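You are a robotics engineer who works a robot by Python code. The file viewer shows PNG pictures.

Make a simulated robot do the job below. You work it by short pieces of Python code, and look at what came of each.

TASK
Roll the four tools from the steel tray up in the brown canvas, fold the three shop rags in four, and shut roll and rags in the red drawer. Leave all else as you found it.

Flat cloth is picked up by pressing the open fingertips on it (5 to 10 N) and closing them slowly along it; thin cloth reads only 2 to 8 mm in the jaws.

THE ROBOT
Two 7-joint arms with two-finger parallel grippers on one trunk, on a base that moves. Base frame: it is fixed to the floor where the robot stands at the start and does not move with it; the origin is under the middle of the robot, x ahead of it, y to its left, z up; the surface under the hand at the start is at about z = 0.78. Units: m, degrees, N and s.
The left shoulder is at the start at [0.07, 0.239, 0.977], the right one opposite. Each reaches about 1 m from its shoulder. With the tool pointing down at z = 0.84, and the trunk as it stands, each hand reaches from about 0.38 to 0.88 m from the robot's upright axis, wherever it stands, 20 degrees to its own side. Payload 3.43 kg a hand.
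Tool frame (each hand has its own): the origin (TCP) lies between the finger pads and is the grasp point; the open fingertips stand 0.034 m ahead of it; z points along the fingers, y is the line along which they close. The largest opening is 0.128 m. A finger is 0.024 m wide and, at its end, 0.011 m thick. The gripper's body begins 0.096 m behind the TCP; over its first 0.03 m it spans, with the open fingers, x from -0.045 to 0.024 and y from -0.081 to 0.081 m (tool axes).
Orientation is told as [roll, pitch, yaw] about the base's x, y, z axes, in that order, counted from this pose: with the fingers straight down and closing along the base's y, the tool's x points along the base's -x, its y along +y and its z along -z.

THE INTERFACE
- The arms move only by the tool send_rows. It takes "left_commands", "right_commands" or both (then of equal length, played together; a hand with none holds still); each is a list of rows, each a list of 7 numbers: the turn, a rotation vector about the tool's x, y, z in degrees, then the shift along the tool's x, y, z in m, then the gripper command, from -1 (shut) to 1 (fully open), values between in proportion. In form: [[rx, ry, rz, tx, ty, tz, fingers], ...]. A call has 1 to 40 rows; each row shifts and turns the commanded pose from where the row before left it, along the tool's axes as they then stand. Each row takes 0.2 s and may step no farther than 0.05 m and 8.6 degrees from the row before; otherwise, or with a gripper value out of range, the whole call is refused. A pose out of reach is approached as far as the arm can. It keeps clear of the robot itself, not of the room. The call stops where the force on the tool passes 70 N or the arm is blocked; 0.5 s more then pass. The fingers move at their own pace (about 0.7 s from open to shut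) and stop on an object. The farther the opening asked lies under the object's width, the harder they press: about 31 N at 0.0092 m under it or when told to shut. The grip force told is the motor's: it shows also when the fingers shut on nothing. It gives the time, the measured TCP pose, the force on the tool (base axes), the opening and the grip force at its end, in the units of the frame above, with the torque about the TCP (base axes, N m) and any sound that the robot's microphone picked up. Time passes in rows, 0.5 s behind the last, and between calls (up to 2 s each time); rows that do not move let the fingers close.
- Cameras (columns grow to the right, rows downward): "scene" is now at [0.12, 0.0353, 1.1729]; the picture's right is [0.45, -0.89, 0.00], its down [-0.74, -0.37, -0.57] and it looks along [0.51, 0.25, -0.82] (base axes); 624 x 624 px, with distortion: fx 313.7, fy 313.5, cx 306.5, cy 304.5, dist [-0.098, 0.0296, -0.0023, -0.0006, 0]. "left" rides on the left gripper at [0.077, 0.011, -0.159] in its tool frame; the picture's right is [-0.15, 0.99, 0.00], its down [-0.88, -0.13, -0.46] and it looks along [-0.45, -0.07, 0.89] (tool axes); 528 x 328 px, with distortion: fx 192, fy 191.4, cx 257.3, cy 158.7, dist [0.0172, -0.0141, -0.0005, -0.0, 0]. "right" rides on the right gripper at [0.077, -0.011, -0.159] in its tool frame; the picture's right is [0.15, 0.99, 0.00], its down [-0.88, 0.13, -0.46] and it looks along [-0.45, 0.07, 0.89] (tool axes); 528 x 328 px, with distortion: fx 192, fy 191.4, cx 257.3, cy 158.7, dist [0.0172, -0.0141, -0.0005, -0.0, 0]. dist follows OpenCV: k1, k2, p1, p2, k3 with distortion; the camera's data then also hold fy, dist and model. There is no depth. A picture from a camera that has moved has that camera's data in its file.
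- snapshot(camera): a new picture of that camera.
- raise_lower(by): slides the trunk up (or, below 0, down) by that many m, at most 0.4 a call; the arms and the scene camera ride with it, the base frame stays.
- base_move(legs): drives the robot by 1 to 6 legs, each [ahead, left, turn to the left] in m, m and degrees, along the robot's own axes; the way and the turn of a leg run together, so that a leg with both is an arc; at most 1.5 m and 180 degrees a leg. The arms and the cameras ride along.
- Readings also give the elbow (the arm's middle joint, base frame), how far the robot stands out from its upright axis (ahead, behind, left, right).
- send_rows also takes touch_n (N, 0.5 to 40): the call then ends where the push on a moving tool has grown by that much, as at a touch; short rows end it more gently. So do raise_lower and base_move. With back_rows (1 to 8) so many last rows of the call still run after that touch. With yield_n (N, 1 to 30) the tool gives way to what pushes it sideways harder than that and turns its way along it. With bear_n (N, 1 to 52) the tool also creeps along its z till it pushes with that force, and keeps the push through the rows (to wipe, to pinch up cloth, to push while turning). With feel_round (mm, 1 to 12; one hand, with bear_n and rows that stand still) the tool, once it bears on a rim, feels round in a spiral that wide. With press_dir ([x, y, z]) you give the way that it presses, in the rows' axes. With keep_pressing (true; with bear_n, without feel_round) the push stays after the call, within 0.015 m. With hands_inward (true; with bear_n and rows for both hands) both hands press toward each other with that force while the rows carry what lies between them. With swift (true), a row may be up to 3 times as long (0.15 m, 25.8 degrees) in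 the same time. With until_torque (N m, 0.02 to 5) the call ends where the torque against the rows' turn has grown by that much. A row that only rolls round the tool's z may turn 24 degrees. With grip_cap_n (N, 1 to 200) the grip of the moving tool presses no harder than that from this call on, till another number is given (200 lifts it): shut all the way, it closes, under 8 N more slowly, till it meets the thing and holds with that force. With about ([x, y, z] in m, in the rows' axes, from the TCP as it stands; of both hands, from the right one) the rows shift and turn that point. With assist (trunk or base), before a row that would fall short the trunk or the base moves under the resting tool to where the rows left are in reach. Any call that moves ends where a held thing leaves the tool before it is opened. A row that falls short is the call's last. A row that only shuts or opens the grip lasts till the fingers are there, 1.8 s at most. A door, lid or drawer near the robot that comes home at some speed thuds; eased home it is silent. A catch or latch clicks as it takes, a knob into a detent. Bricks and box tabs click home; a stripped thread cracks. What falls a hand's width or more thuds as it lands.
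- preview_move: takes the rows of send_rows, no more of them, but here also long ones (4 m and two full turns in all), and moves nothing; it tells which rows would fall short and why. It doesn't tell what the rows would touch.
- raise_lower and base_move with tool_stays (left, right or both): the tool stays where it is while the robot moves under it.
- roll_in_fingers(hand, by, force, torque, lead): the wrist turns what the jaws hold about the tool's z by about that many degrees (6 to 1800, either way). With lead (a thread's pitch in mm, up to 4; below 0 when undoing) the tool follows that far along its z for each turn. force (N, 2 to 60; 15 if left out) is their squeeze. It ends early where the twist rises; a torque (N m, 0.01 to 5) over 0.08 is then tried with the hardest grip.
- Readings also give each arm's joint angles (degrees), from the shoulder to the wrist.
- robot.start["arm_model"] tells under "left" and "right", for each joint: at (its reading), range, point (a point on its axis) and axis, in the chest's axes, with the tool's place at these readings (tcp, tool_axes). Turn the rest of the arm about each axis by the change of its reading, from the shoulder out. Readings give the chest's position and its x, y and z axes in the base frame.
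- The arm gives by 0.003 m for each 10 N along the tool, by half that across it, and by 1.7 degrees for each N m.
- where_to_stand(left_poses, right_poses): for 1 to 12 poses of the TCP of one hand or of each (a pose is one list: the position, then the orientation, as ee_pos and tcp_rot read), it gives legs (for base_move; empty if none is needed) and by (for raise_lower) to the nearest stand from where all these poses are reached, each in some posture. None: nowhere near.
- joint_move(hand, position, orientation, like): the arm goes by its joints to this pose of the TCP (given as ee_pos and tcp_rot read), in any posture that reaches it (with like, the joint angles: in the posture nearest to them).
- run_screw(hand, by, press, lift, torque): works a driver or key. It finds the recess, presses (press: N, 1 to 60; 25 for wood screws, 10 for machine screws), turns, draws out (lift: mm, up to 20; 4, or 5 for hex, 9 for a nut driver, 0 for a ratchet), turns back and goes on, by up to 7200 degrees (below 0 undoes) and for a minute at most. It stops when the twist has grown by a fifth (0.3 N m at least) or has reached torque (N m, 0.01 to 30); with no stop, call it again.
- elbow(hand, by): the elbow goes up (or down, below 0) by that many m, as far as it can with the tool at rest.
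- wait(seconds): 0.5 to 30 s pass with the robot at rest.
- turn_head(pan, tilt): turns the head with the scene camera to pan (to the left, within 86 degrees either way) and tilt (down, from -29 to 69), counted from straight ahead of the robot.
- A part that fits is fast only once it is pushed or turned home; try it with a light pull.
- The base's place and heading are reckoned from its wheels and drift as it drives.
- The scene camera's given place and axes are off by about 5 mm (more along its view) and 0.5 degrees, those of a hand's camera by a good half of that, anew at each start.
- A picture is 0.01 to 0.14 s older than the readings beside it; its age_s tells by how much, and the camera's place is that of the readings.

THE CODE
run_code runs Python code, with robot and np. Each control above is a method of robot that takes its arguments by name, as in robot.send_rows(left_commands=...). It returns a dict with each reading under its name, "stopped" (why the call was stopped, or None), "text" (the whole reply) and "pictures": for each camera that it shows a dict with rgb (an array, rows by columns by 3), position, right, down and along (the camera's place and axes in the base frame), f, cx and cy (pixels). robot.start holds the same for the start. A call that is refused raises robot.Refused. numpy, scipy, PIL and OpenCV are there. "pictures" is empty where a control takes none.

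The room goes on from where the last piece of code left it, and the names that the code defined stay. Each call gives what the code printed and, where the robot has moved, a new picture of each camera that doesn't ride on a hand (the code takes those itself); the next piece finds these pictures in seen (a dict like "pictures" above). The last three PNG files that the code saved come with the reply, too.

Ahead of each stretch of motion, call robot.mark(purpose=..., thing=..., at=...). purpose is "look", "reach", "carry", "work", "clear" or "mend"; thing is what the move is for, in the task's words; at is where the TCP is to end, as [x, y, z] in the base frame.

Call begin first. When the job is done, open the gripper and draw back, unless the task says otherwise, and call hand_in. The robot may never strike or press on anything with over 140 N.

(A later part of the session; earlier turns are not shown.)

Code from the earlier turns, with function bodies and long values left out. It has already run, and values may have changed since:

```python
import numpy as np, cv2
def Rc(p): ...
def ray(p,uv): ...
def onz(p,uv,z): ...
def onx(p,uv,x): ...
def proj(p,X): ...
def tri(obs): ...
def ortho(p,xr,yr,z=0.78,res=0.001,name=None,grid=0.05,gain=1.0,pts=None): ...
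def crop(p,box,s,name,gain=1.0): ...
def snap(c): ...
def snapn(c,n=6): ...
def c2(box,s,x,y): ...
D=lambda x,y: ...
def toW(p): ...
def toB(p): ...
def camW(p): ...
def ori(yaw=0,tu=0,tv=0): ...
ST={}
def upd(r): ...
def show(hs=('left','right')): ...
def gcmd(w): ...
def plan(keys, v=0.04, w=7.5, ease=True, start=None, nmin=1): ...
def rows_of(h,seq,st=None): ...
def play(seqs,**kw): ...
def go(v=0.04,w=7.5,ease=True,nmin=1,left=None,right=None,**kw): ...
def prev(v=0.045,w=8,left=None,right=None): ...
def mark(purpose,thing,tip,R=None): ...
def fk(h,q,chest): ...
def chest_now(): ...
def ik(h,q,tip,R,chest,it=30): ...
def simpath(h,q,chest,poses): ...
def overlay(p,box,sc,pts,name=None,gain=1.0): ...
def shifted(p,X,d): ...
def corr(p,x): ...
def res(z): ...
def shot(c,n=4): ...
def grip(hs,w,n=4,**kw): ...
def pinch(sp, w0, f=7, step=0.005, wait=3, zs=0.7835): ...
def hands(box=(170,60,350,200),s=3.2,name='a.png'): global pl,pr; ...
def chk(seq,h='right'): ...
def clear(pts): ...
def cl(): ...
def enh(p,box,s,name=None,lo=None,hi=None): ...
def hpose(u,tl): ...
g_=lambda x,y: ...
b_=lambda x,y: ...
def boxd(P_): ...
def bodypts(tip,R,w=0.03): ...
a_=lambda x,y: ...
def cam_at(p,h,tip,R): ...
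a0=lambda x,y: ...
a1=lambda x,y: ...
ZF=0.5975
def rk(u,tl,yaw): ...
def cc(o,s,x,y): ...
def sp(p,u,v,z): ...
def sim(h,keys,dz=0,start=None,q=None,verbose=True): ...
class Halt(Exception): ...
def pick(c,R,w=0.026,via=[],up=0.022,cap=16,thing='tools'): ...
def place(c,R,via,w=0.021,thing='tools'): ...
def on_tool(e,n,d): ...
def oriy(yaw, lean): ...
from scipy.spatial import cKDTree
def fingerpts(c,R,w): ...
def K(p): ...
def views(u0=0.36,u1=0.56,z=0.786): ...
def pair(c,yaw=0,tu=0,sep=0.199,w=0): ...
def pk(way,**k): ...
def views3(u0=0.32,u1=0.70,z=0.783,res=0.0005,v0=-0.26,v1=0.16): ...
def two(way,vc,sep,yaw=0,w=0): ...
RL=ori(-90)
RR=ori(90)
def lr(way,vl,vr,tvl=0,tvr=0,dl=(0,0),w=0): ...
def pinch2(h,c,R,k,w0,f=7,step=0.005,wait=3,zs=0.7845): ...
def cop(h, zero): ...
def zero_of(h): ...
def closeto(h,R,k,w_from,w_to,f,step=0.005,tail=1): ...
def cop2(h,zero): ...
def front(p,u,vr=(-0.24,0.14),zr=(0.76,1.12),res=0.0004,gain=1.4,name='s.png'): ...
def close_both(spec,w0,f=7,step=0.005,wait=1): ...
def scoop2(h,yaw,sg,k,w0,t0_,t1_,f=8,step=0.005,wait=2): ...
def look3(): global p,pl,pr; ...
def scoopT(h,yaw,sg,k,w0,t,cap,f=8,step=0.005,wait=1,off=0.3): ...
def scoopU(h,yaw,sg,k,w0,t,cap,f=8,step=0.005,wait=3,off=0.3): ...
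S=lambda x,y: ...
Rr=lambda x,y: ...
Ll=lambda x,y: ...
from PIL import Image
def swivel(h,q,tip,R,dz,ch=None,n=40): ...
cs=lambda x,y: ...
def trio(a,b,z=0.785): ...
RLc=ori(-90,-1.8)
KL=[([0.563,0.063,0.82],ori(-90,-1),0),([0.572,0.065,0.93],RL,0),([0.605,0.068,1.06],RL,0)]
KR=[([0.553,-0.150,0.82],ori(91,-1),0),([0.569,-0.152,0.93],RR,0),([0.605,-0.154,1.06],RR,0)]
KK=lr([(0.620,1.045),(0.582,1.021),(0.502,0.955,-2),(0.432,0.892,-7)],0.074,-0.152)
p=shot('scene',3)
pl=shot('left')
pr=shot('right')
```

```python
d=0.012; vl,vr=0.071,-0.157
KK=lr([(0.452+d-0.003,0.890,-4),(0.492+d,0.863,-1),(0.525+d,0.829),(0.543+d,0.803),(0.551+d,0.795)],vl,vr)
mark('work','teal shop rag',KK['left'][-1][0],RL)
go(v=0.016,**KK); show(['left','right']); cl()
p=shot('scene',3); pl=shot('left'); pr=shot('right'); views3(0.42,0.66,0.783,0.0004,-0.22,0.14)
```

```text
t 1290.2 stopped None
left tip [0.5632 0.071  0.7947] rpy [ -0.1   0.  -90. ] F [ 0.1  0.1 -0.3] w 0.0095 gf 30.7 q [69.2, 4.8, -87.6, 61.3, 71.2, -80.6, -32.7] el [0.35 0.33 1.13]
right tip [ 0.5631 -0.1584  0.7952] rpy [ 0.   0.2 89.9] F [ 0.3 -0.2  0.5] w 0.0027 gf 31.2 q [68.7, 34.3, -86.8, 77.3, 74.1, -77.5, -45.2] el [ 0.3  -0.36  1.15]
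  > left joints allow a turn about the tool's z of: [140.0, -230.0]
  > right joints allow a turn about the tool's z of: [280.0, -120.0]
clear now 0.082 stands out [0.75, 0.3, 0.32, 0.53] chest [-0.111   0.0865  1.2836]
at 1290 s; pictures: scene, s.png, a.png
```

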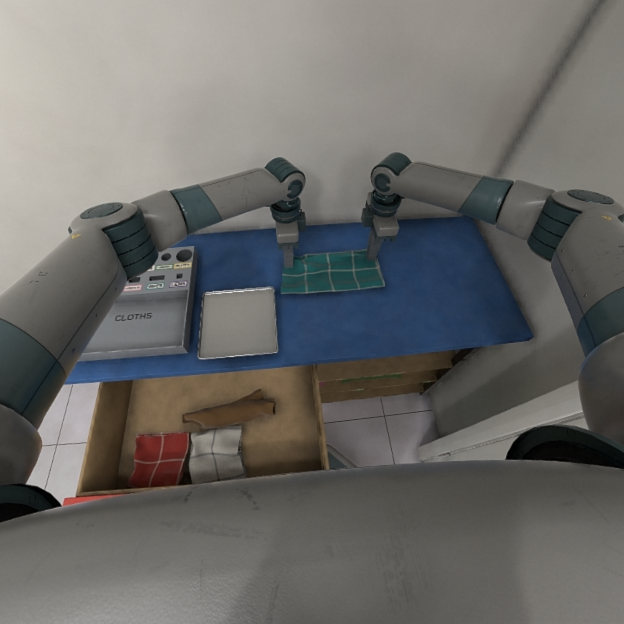

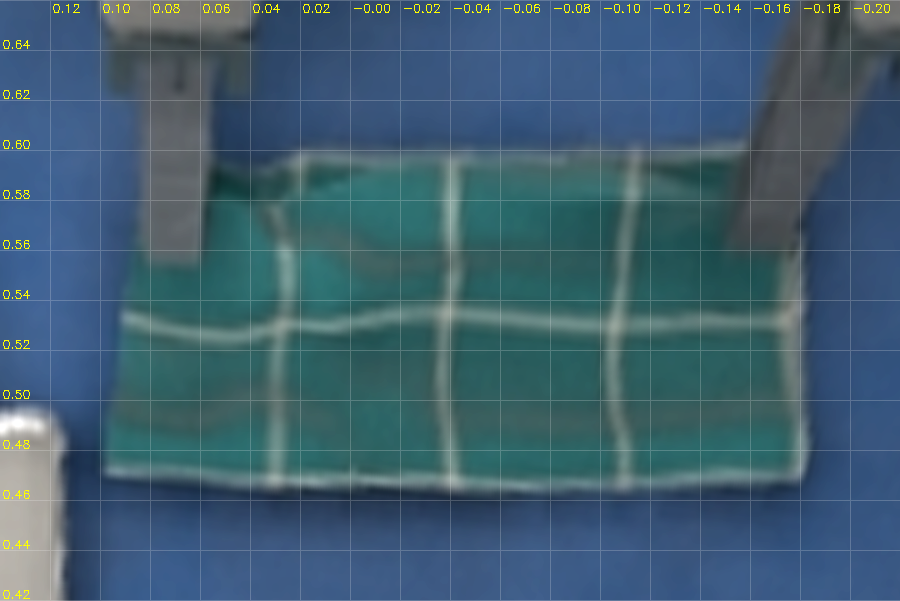

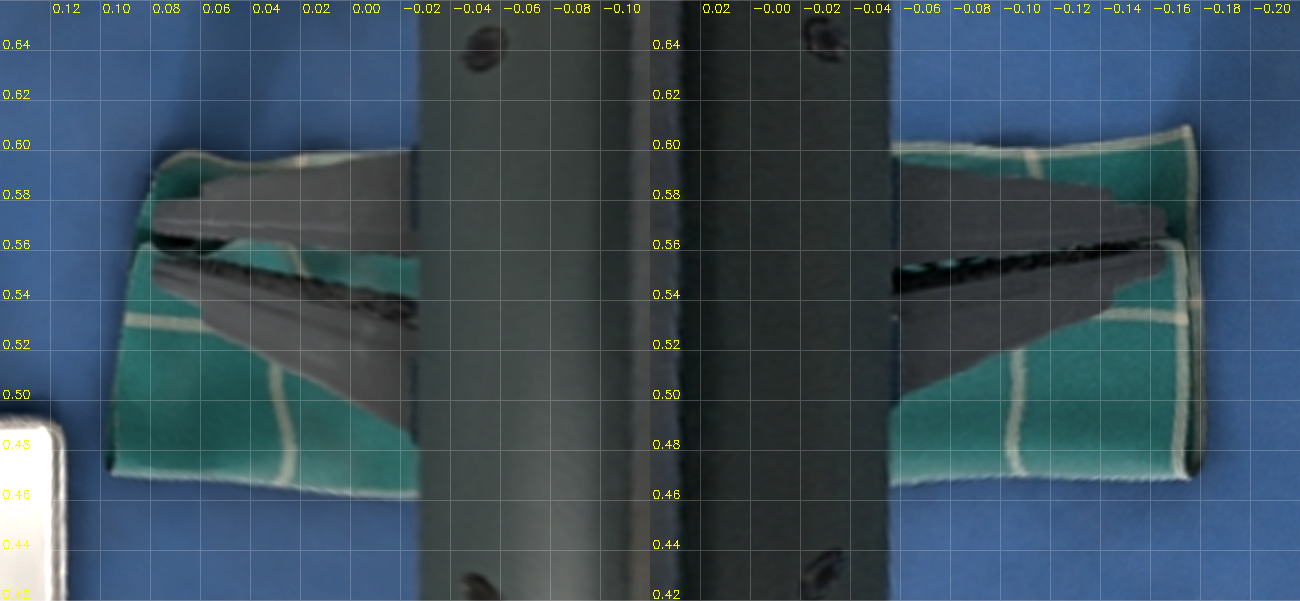

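```python
mark('clear','teal shop rag',[0.59,0.071,0.82],RL)
go(left=[([0.581,vl,0.795],RL,0.038)],right=[([0.581,vr,0.795],RR,0.038)],v=0.006,nmin=4)
KL=[([0.586,vl,0.815],RL,0.038),([0.58,0.10,0.86],RL,0.032),([0.52,0.21,0.89],RL,0.026),([0.466,0.265,0.90],RL,0.025),([0.466,0.265,0.90],RL,0.025)]
KR=[([0.586,vr,0.815],RR,0.038),([0.58,-0.14,0.85],ori(82),0.04),([0.56,-0.07,0.86],ori(55),0.045),([0.54,0.02,0.855],ori(20),0.05),([0.533,0.068,0.83],ori(0,0,-2.2),0.055)]
sim('right',KR); prev(left=KL,right=KR)
mark('reach','teal shop rag',[0.533,0.068,0.785],ori(0))
go(left=KL,right=KR,v=0.035); show(['left','right']); cl()
p=shot('scene',3); pr=shot('right')
ortho(p,(0.42,0.66),(-0.22,0.14),z=0.783,res=0.0004,grid=0.02,gain=1.4,name='s.png')
ortho(pr,(0.42,0.66),(-0.22,0.14),z=0.783,res=0.0004,grid=0.02,gain=1.4,name='a.png')
```

```text
right [ 0.586 -0.157  0.815] clear 0.074 err 0.000 [ 70.  32. -86.  72.  76. -79. -49.] [ 0.32 -0.35  1.16]
right [ 0.58 -0.14  0.85] clear 0.077 err 0.000 [ 73.  32. -85.  76.  76. -83. -37.] [ 0.32 -0.35  1.17]
right [ 0.56 -0.07  0.86] clear 0.085 err 0.000 [ 72.  27. -83.  81.  74. -86.  -2.] [ 0.33 -0.32  1.16]
right [0.54  0.02  0.855] clear 0.104 err 0.000 [ 70.  19. -81.  81.  70. -89.  41.] [ 0.35 -0.26  1.14]
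right [0.533 0.068 0.83 ] clear 0.123 err 0.000 [ 67.  12. -81.  75.  66. -90.  63.] [ 0.35 -0.21  1.12]
13 rows: every row is in reach
t 1296.2 stopped None
left tip [0.4659 0.2654 0.8999] rpy [  0.1  -0.2 -89.9] F [ 0.6 -0.  -0.5] w 0.0243 gf 0.1 q [73.7, 37.0, -84.5, 104.6, 76.1, -88.7, -23.2] el [0.3  0.56 1.19]
right tip [0.5333 0.0682 0.8305] rpy [-2.   0.   0.1] F [ 0.5 -0.1  0.7] w 0.0555 gf 0.0 q [67.3, 12.4, -81.1, 76.4, 66.5, -90.0, 62.9] el [ 0.35 -0.21  1.13]
  > left joints allow a turn about the tool's z of: [150.0, -200.0]
  > right joints allow a turn about the tool's z of: [130.0, -230.0]
clear now 0.129 stands out [0.7, 0.3, 0.54, 0.38] chest [-0.1115  0.0889  1.2848]
at 1296 s; pictures: scene, s.png, a.png
```

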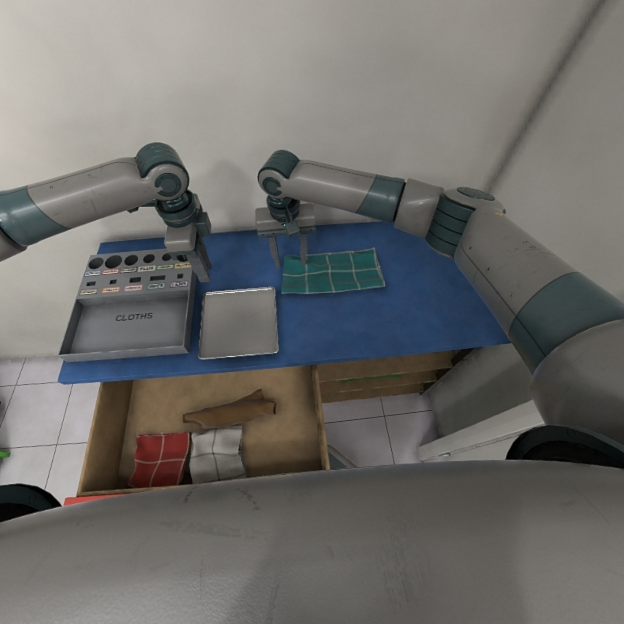

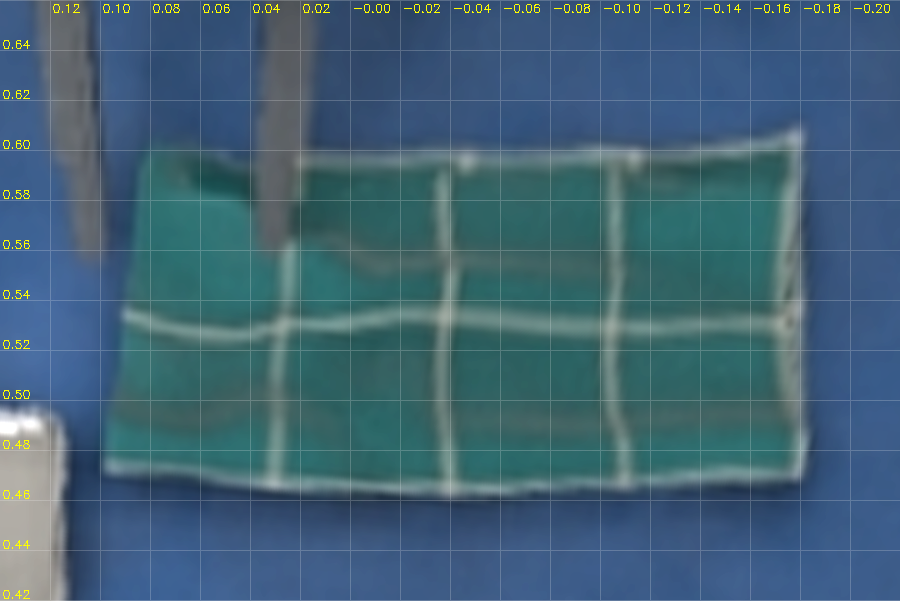

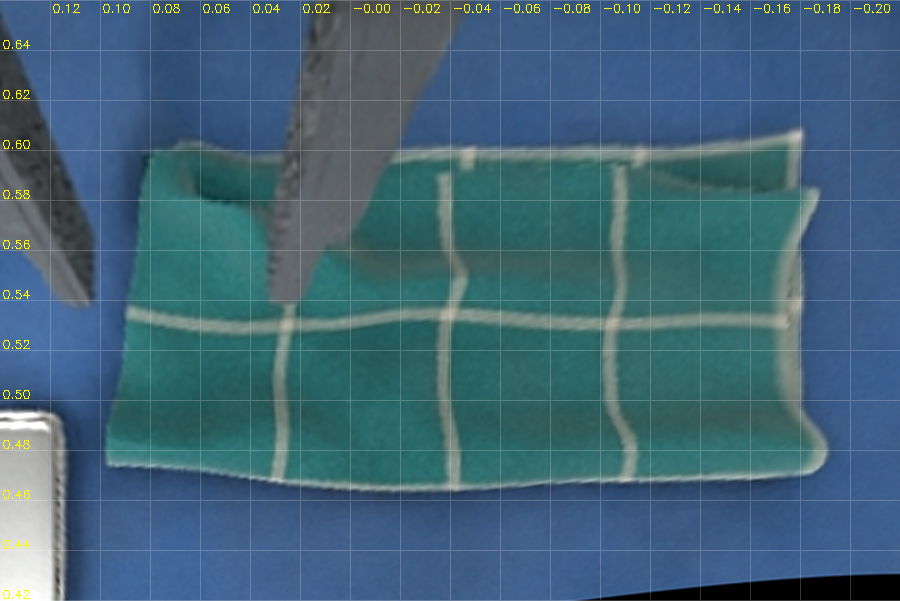

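```python
R=ori(-3,0,-2.0); T=np.array([0.533,0.0685,0.7845])
mark('reach','teal shop rag',T,R)
go(right=[(T+[0,0,0.008],R,0.055)],v=0.016); Z=zero_of('right')
play({'right':[(T+[0,0,0.004],R,0.055)]+[(T,R,0.055)]*4},bear_n=8); show(['right']); print(cop2('right',Z))
pr=shot('right'); crop(pr,(170,60,380,200),5,'a.png',1.5)
```

```text
t 1298.8 stopped None
right tip [0.5335 0.0684 0.7811] rpy [-1.8 -0.1 -3.1] F [ 0.7 -1.8  8.5] w 0.0555 gf 0.0 q [63.6, 11.0, -81.7, 71.7, 63.4, -86.1, 63.5] el [ 0.34 -0.2   1.1 ]
  > right joints allow a turn about the tool's z of: [150.0, -240.0]
(0.0305, array([ 0.2, -1.8,  7.7]))
at 1299 s; pictures: scene, a.png
```

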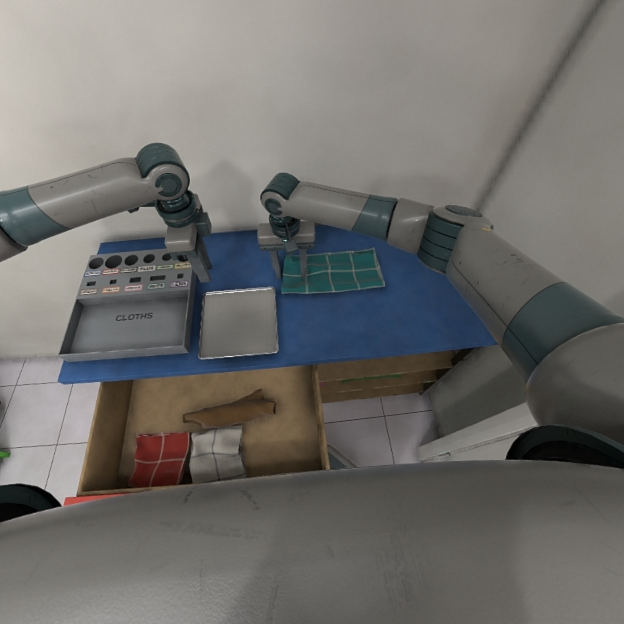

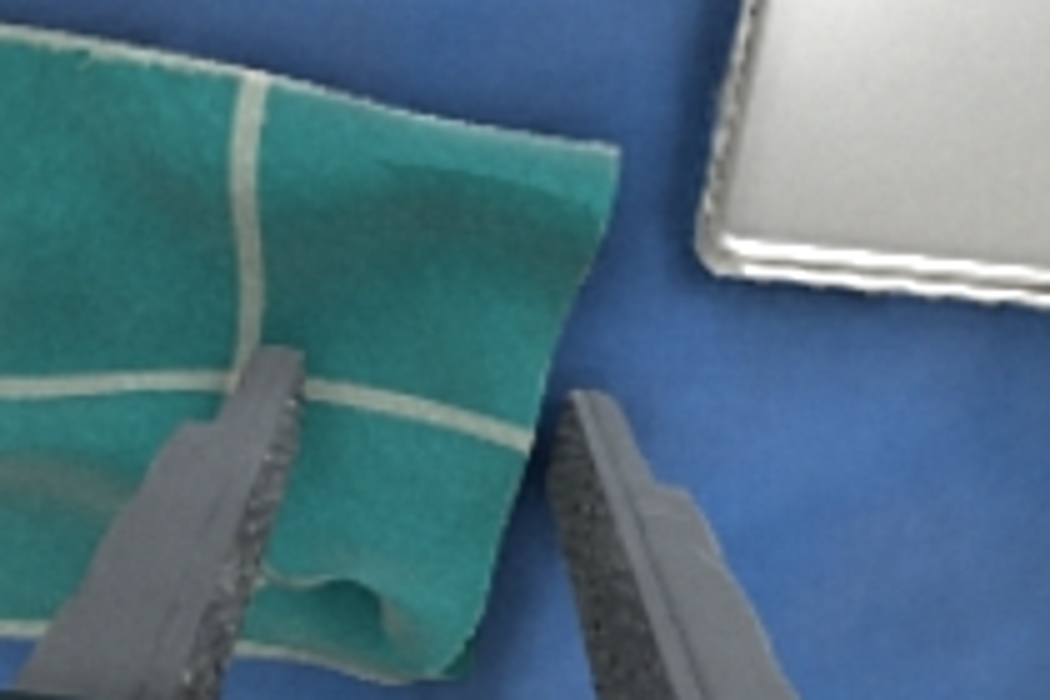

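```python
tip0=ST['right']['tip'].copy()
play({'right':[(tip0,ori(-3,0,-1.3),0.055)]*3},bear_n=8); show(['right']); print(cop2('right',Z))
```

```text
t 1299.7 stopped None
right tip [0.5335 0.0685 0.781 ] rpy [-1.6 -0.3 -3.1] F [-1.  -0.9  8.6] w 0.0559 gf 0.6 q [63.5, 11.2, -81.6, 72.0, 63.3, -85.8, 63.6] el [ 0.34 -0.2   1.1 ]
  > right joints allow a turn about the tool's z of: [150.0, -240.0]
(-0.0065, array([-1.5, -0.8,  7.8]))
at 1300 s; pictures: scene
```

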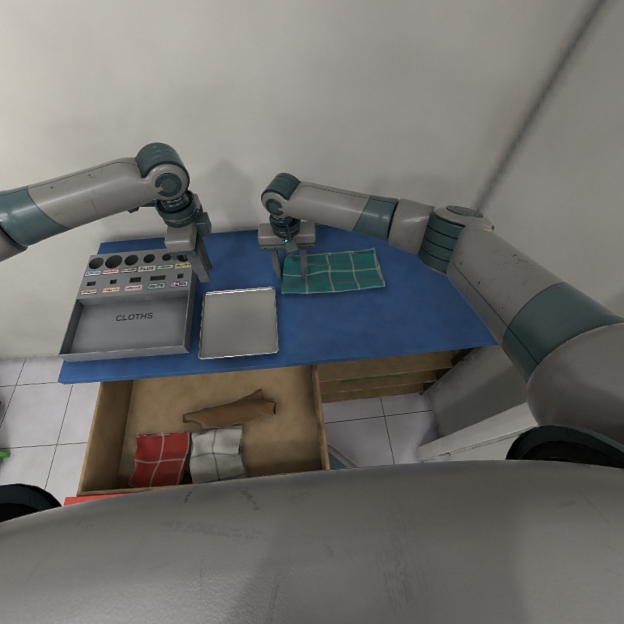

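```python
mark('work','teal shop rag',[0.532,0.044,0.781],ori(-3,0,-3))
tip0=ST['right']['tip'].copy(); y=ori(-3)[:,1]
tl=lambda w_: min(3.6,np.degrees(np.arctan(0.0019/(w_+0.012)))+0.15)
seq=[(tip0-y*(0.055-w_)/2,ori(-3,0,-tl(w_)),w_) for w_ in (0.051,0.047,0.043,0.039,0.035,0.031,0.027,0.023,0.023)]
play({'right':seq},bear_n=8); show(['right']); print(cop2('right',Z))
pr=shot('right'); crop(pr,(190,60,360,200),5.5,'a.png',1.5)
p=shot('scene',4); crop(p,(262,235,342,305),12,'s.png',1.6)
pl=shot('left',4); crop(pl,(230,130,400,220),6,'b.png',1.6)
```

```text
t 1301.8 stopped None
right tip [0.5329 0.0555 0.7813] rpy [-2.9 -0.3 -2.8] F [1.6 2.8 8. ] w 0.0224 gf 0.0 q [63.6, 12.2, -81.8, 72.9, 62.9, -86.8, 63.4] el [ 0.34 -0.21  1.1 ]
  > right joints allow a turn about the tool's z of: [150.0, -240.0]
(-0.0057, array([1.1, 2.8, 7.2]))
at 1302 s; pictures: scene, a.png, s.png, b.png
```

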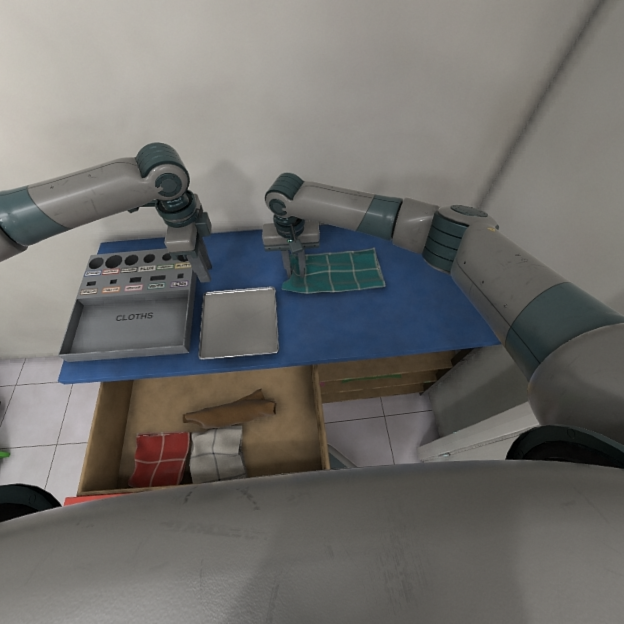

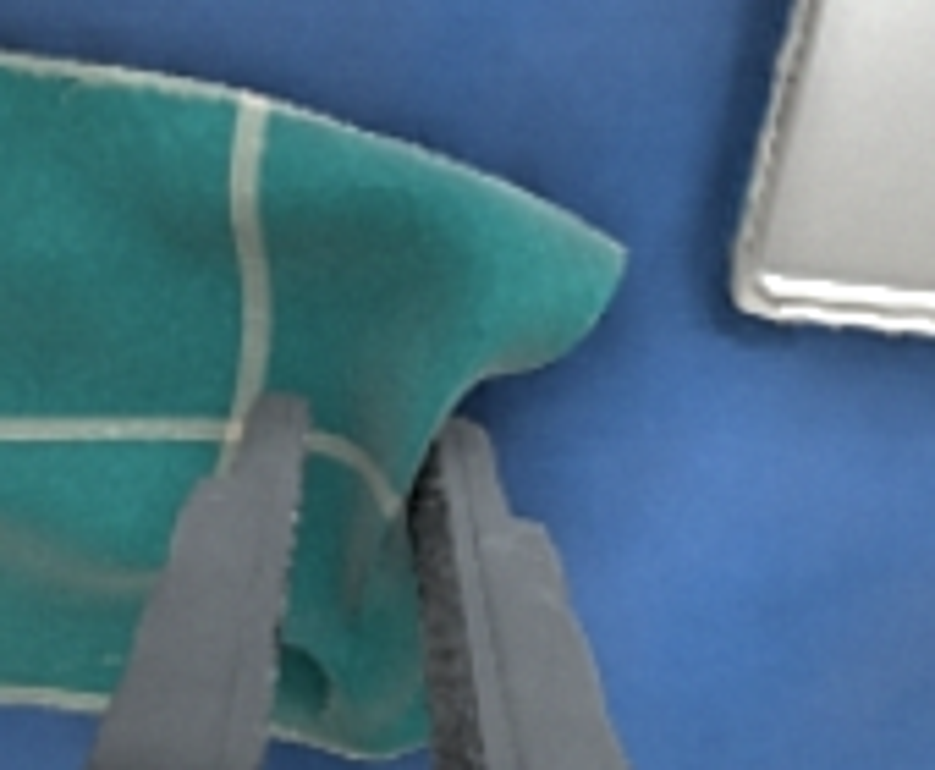

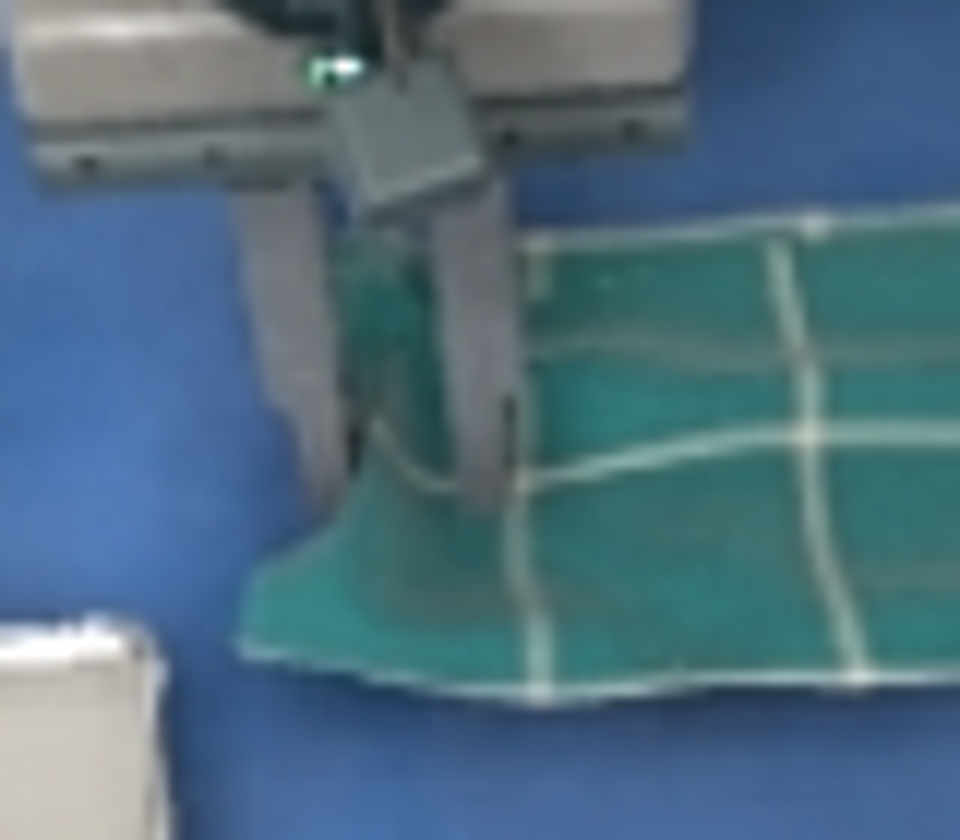

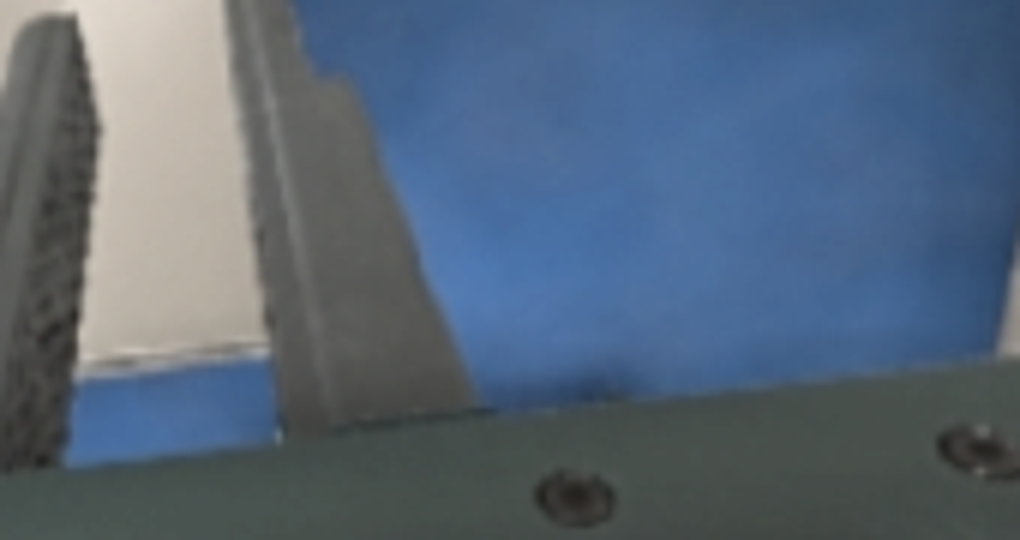

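```python
z=ST['right']['tip'][2]
seq=[(np.r_[tip0[:2],z]-y*(0.055-max(w_,0.006))/2,ori(-3,0,-tl(w_)),w_) for w_ in (0.019,0.015,0.011,0.007,0.003,0,0,0,0)]
play({'right':seq},bear_n=8); show(['right'])
pr=shot('right'); crop(pr,(190,60,360,200),5.5,'a.png',1.5)
```

```text
t 1308.8 stopped None
right tip [0.5324 0.0445 0.7818] rpy [-3.3 -0.5 -2.9] F [1.6 5.  7.5] w 0.0065 gf 10.0 q [63.5, 13.4, -81.8, 74.1, 62.6, -87.2, 63.5] el [ 0.34 -0.22  1.1 ]
  > right joints allow a turn about the tool's z of: [150.0, -240.0]
at 1309 s; pictures: scene, a.png
```

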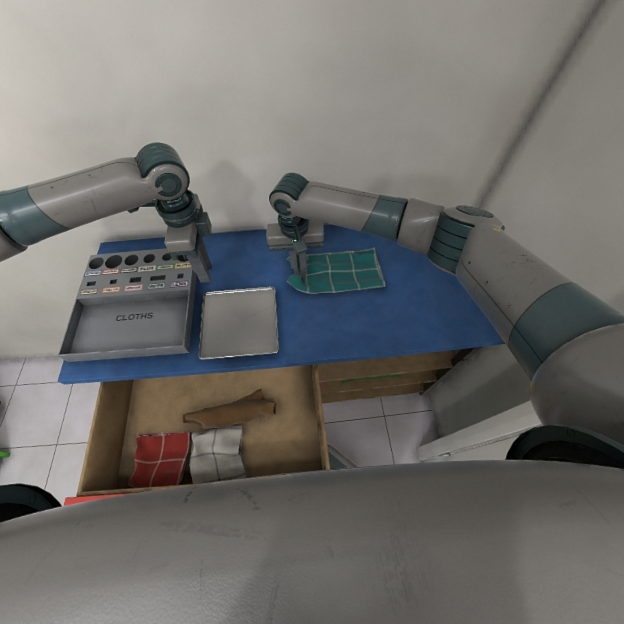

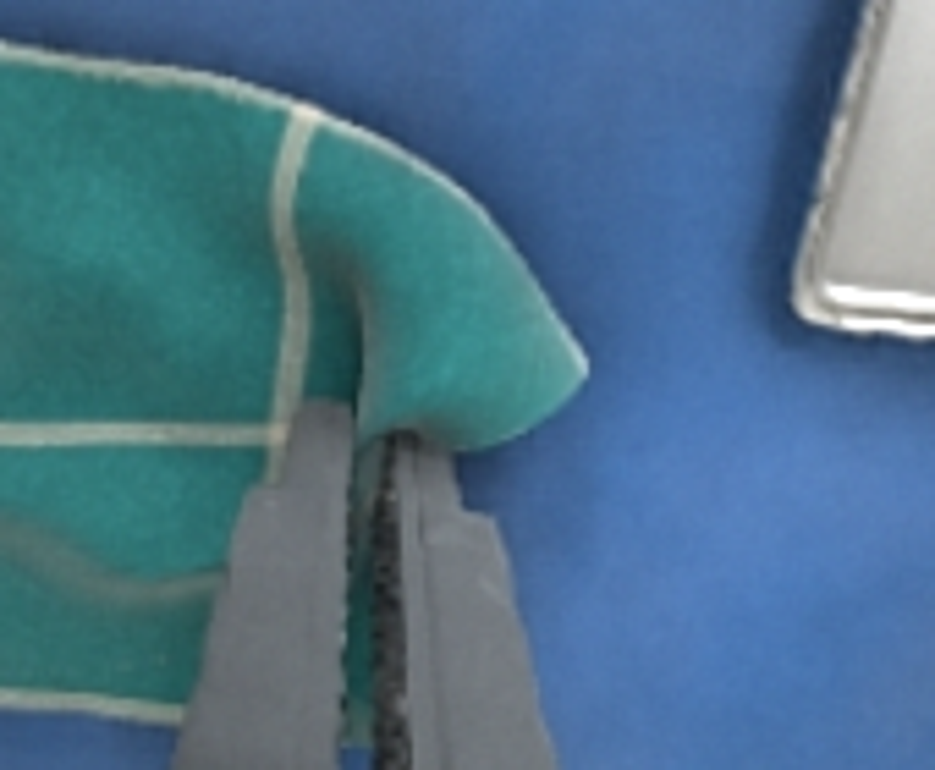

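```python
KK=[([0.532,0.042,0.81],ori(-3,0,-2),0),([0.529,0.010,0.92],ori(-2),0),([0.523,-0.04,1.005],ori(0),0),([0.49,-0.045,1.065],ori(0),0)]
sim('right',KK)
mark('carry','teal shop rag',[0.12,0.22,0.885],ori(0))
go(right=KK,v=0.022); show(['right']); cl()
r=robot.raise_lower(by=0.11,tool_stays='right'); upd(r); show(['right'])
p=shot('scene',2); crop(p,(290,220,400,360),7,'s.png',1.5)
pr=shot('right',2); crop(pr,(190,40,360,200),5.5,'a.png',1.5)
```

```text
right [0.532 0.042 0.81 ] clear 0.128 err 0.000 [ 65.  15. -80.  76.  65. -89.  64.] [ 0.34 -0.23  1.11]
right [0.529 0.01  0.92 ] clear 0.129 err 0.000 [ 71.  21. -75.  87.  72. -97.  65.] [ 0.35 -0.27  1.16]
right [ 0.523 -0.04   1.005] clear 0.122 err 0.000 [  77.   27.  -71.   93.   79. -103.   63.] [ 0.34 -0.32  1.21]
right [ 0.49  -0.045  1.065] clear 0.114 err 0.000 [  81.   29.  -68.  100.   85. -108.   69.] [ 0.34 -0.33  1.23]
t 1312.5 stopped None
right tip [ 0.4907 -0.0464  1.0617] rpy [-0.3  0.3 -0.3] F [ 0.6 -0.1  0.2] w 0.0049 gf 4.9 q [88.9, 31.4, -80.5, 100.2, 90.6, -99.3, 69.4] el [ 0.34 -0.34  1.28]
  > right joints allow a turn about the tool's z of: [100.0, -240.0]
clear now 0.105 stands out [0.66, 0.3, 0.54, 0.51] chest [-0.1119  0.0883  1.2835]
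t 1314.7 stopped None
right tip [ 0.4912 -0.047   1.061 ] rpy [-0.3  0.4 -0.3] F [ 0.2 -0.7  0.4] w 0.0049 gf 5.4 q [79.8, 31.7, -84.8, 99.9, 81.5, -91.6, 68.4] el [ 0.33 -0.35  1.33]
at 1315 s; pictures: scene, s.png, a.png
```

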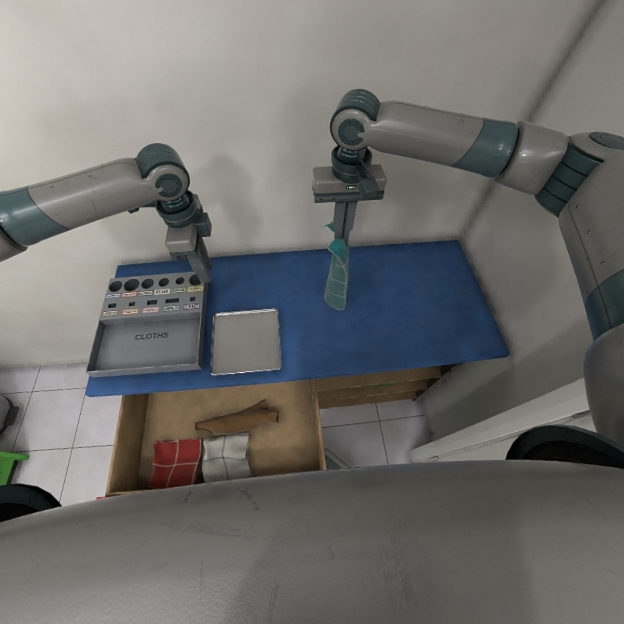

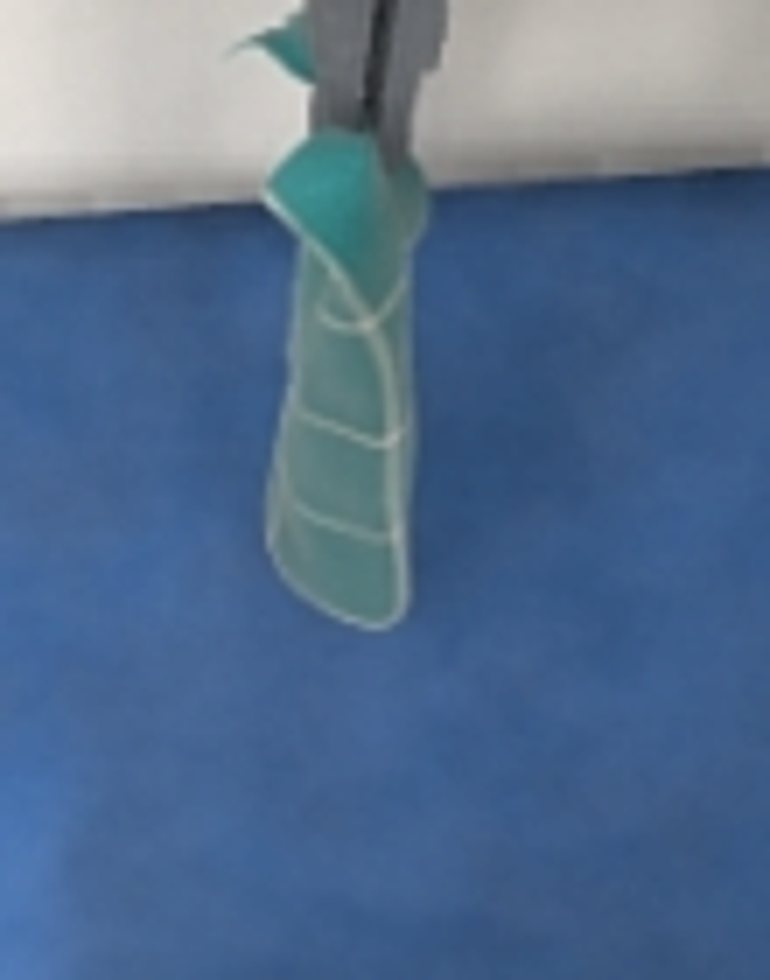

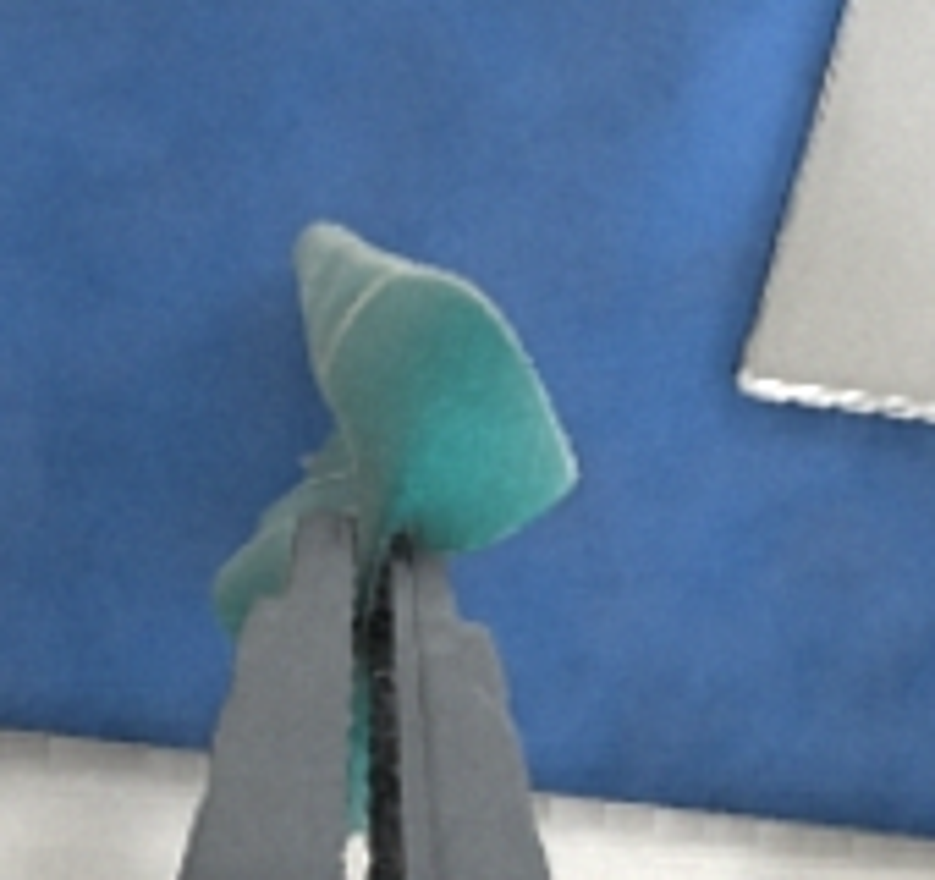

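```python
U0=0.122; E=0.211; R=ori(0)
KK=[([0.33,0.06,1.068],R,0),([0.215,0.15,1.045],R,0),([0.17,0.20,0.965],R,0),([U0,E+0.012,0.875],R,0)]
sim('right',KK); prev(right=KK)
A=bodypts(ST['left']['tip'],ST['left']['R'],0.025)
for k in KK: print(round(cKDTree(A).query(bodypts(np.array(k[0]),k[1],0.0))[0].min(),3))
```

```text
right [0.33  0.06  1.068] clear 0.107 err 0.000 [ 78.  21. -86. 122.  80. -96. 101.] [ 0.36 -0.28  1.31]
right [0.215 0.15  1.045] clear 0.163 err 0.000 [ 74.   4. -91. 127.  76. -98. 123.] [ 0.37 -0.15  1.27]
right [0.17  0.2   0.965] clear 0.212 err 0.000 [  66.   -4. -100.  121.   65.  -96.  126.] [ 0.34 -0.09  1.22]
right [0.122 0.223 0.875] clear 0.212 err 0.000 [  57.   -8. -110.  113.   55.  -91.  127.] [ 0.3  -0.06  1.16]
13 rows: every row is in reach
0.08
0.125
0.164
0.211
at 1316 s; pictures: scene
```

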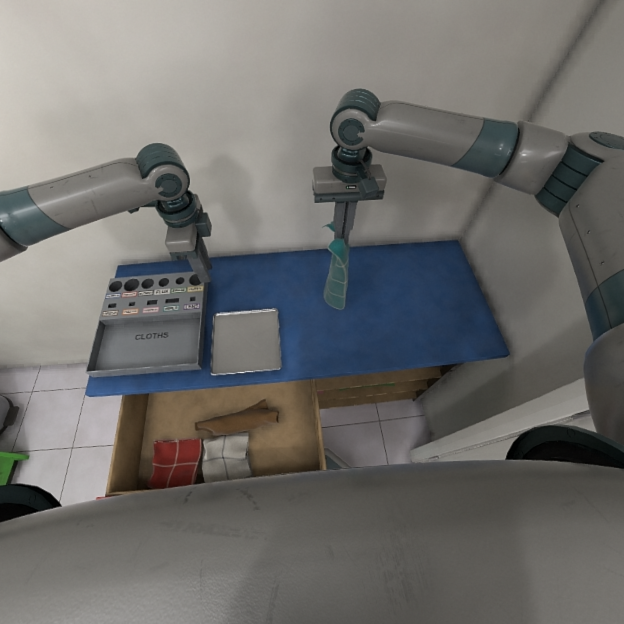

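```python
KK[-2]=([0.17,0.19,0.965],R,0); KK[-1]=([U0,0.207,0.872],R,0)
go(right=KK,v=0.024); show(['right']); cl()
p=shot('scene',1); pr=shot('right',1); pl=shot('left',1)
Image.fromarray(np.clip(pr['rgb']*1.5,0,255).astype(np.uint8)).crop((130,30,400,210)).resize((1080,720),Image.BICUBIC).save('a.png')
crop(p,(190,390,340,490),7,'s.png',1.7); crop(pl,(20,40,220,200),5,'b.png',1.7)
```

```text
t 1321.5 stopped None
right tip [0.1205 0.2062 0.8728] rpy [-0.1  0.3  0.1] F [ 0.3 -0.4  0.5] w 0.0049 gf 5.8 q [56.7, -5.3, -109.8, 116.5, 53.5, -91.9, 127.4] el [ 0.3  -0.08  1.15]
  > right joints allow a turn about the tool's z of: [70.0, -320.0]
clear now 0.214 stands out [0.65, 0.3, 0.54, 0.3] chest [-0.1123  0.0899  1.3941]
at 1322 s; pictures: scene, a.png, s.png, b.png
```

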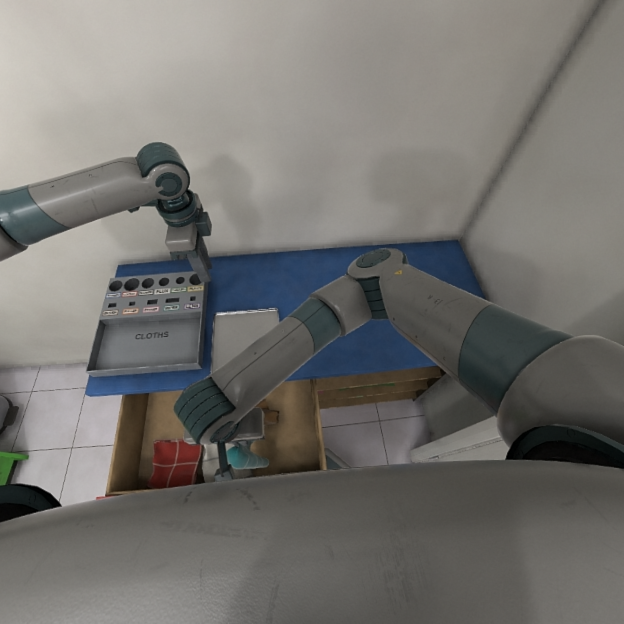

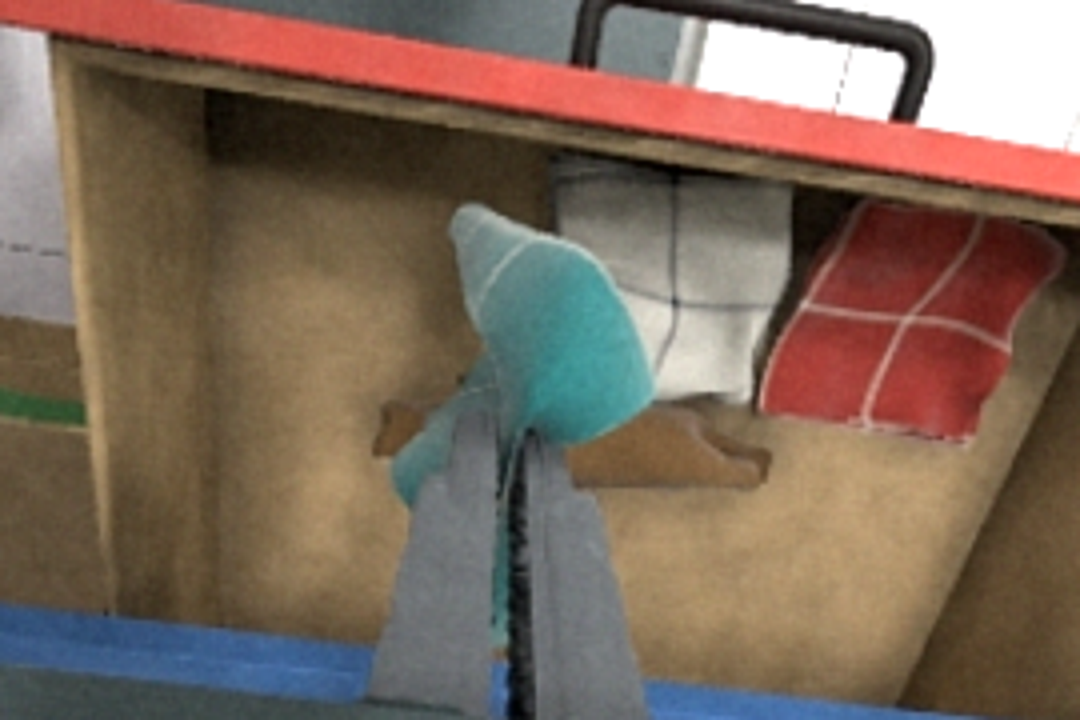

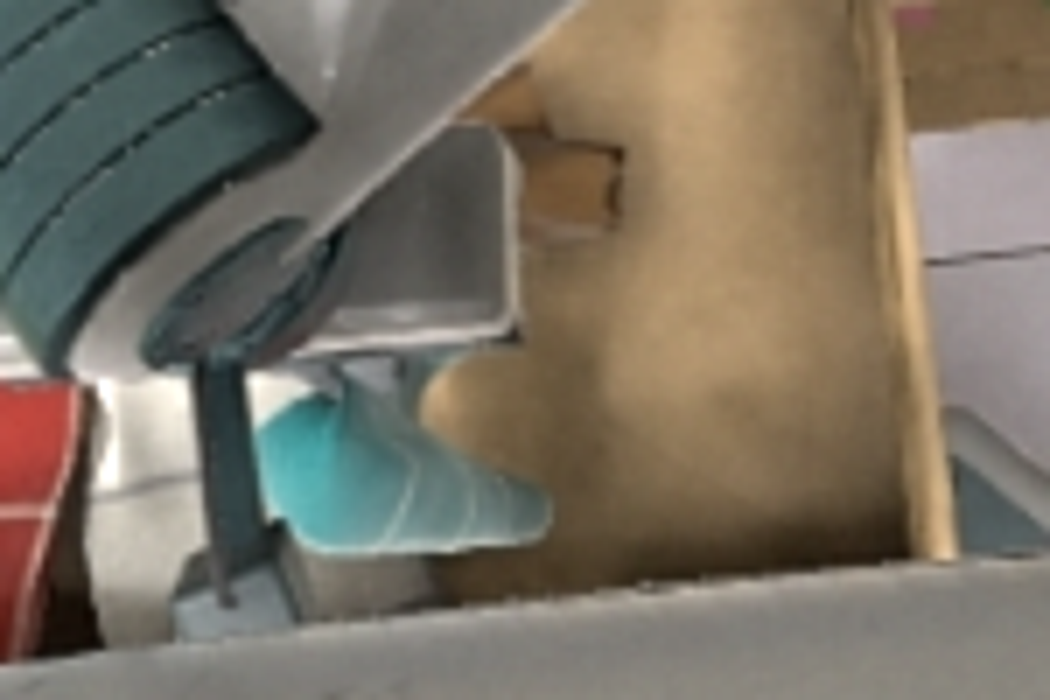

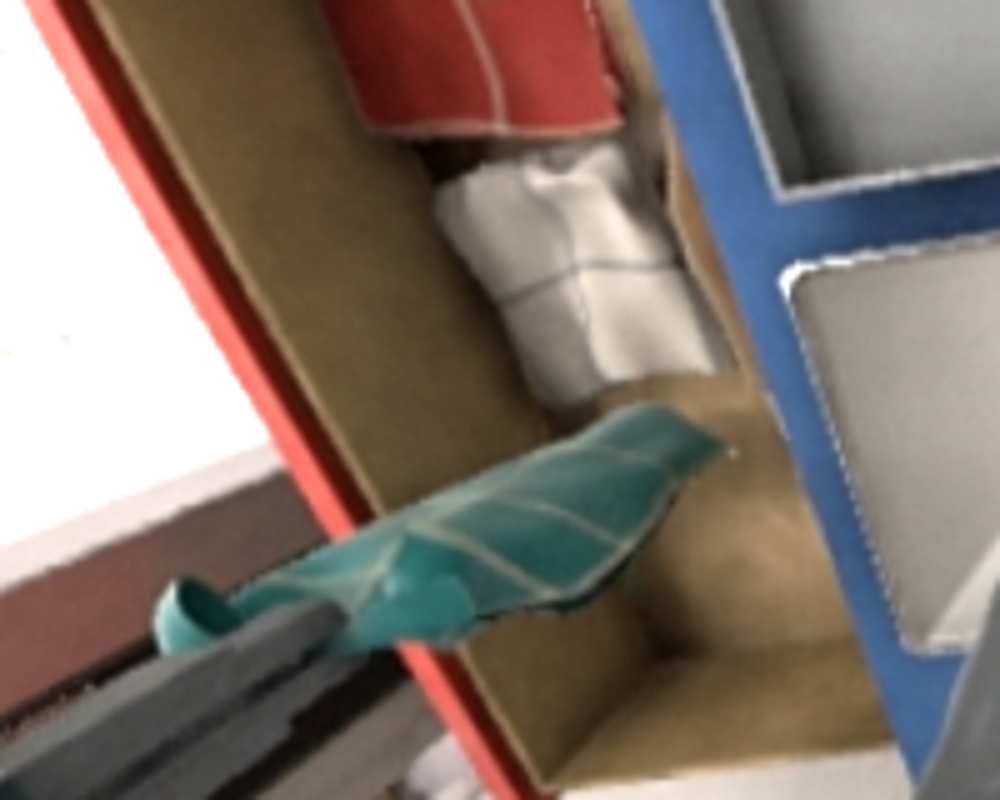

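```python
KK=[([0.124,v_,ZF+h],ori(0,0,tv),0) for v_,h,tv in [(0.212,0.247,0),(0.190,0.222,0),(0.128,0.166,1),(0.076,0.120,3)]]
sim('right',KK); print(boxd(bodypts(np.array(KK[-1][0]),KK[-1][1],0.005)))
mark('work','teal shop rag',KK[-1][0],R)
go(right=KK,v=0.016); show(['right']); cl()
p=shot('scene',3); pr=shot('right',3); pl=shot('left',3)
Image.fromarray(np.clip(pr['rgb']*1.5,0,255).astype(np.uint8)).crop((190,20,460,200)).resize((1080,720),Image.BICUBIC).save('a.png')
a=ortho(pr,(0.02,0.24),(0.02,0.26),z=ZF+0.003,res=0.0004,grid=0.02,gain=1.7); b=ortho(p,(0.02,0.24),(0.02,0.26),z=ZF+0.003,res=0.0004,grid=0.02,gain=1.9)
Image.fromarray(np.hstack([a,b])).save('b.png'); crop(pl,(60,70,220,200),6,'s.png',1.7)
```

```text
right [0.124 0.212 0.844] clear 0.214 err 0.000 [  55.   -5. -112.  112.   51.  -89.  125.] [ 0.3  -0.08  1.14]
right [0.124 0.19  0.82 ] clear 0.214 err 0.000 [  54.   -2. -114.  112.   48.  -86.  124.] [ 0.29 -0.1   1.13]
right [0.124 0.128 0.764] clear 0.206 err 0.000 [  51.    6. -120.  113.   40.  -80.  122.] [ 0.28 -0.17  1.11]
right [0.124 0.076 0.718] clear 0.166 err 0.000 [  49.   14. -123.  112.   33.  -72.  120.] [ 0.26 -0.22  1.1 ]
[0.126, 0.066, 0.017, 0.408, 0.237]
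t 1325.4 stopped None
right tip [0.1249 0.076  0.7177] rpy [ 3.  -0.2  0. ] F [ 0.5 -0.3  0.8] w 0.0049 gf 5.8 q [49.6, 13.2, -124.3, 112.0, 32.6, -71.7, 121.1] el [ 0.26 -0.22  1.11]
  > right joints allow a turn about the tool's z of: [140.0, -310.0]
clear now 0.169 stands out [0.65, 0.3, 0.54, 0.38] chest [-0.1123  0.089   1.3947]
at 1326 s; pictures: scene, a.png, b.png, s.png
```

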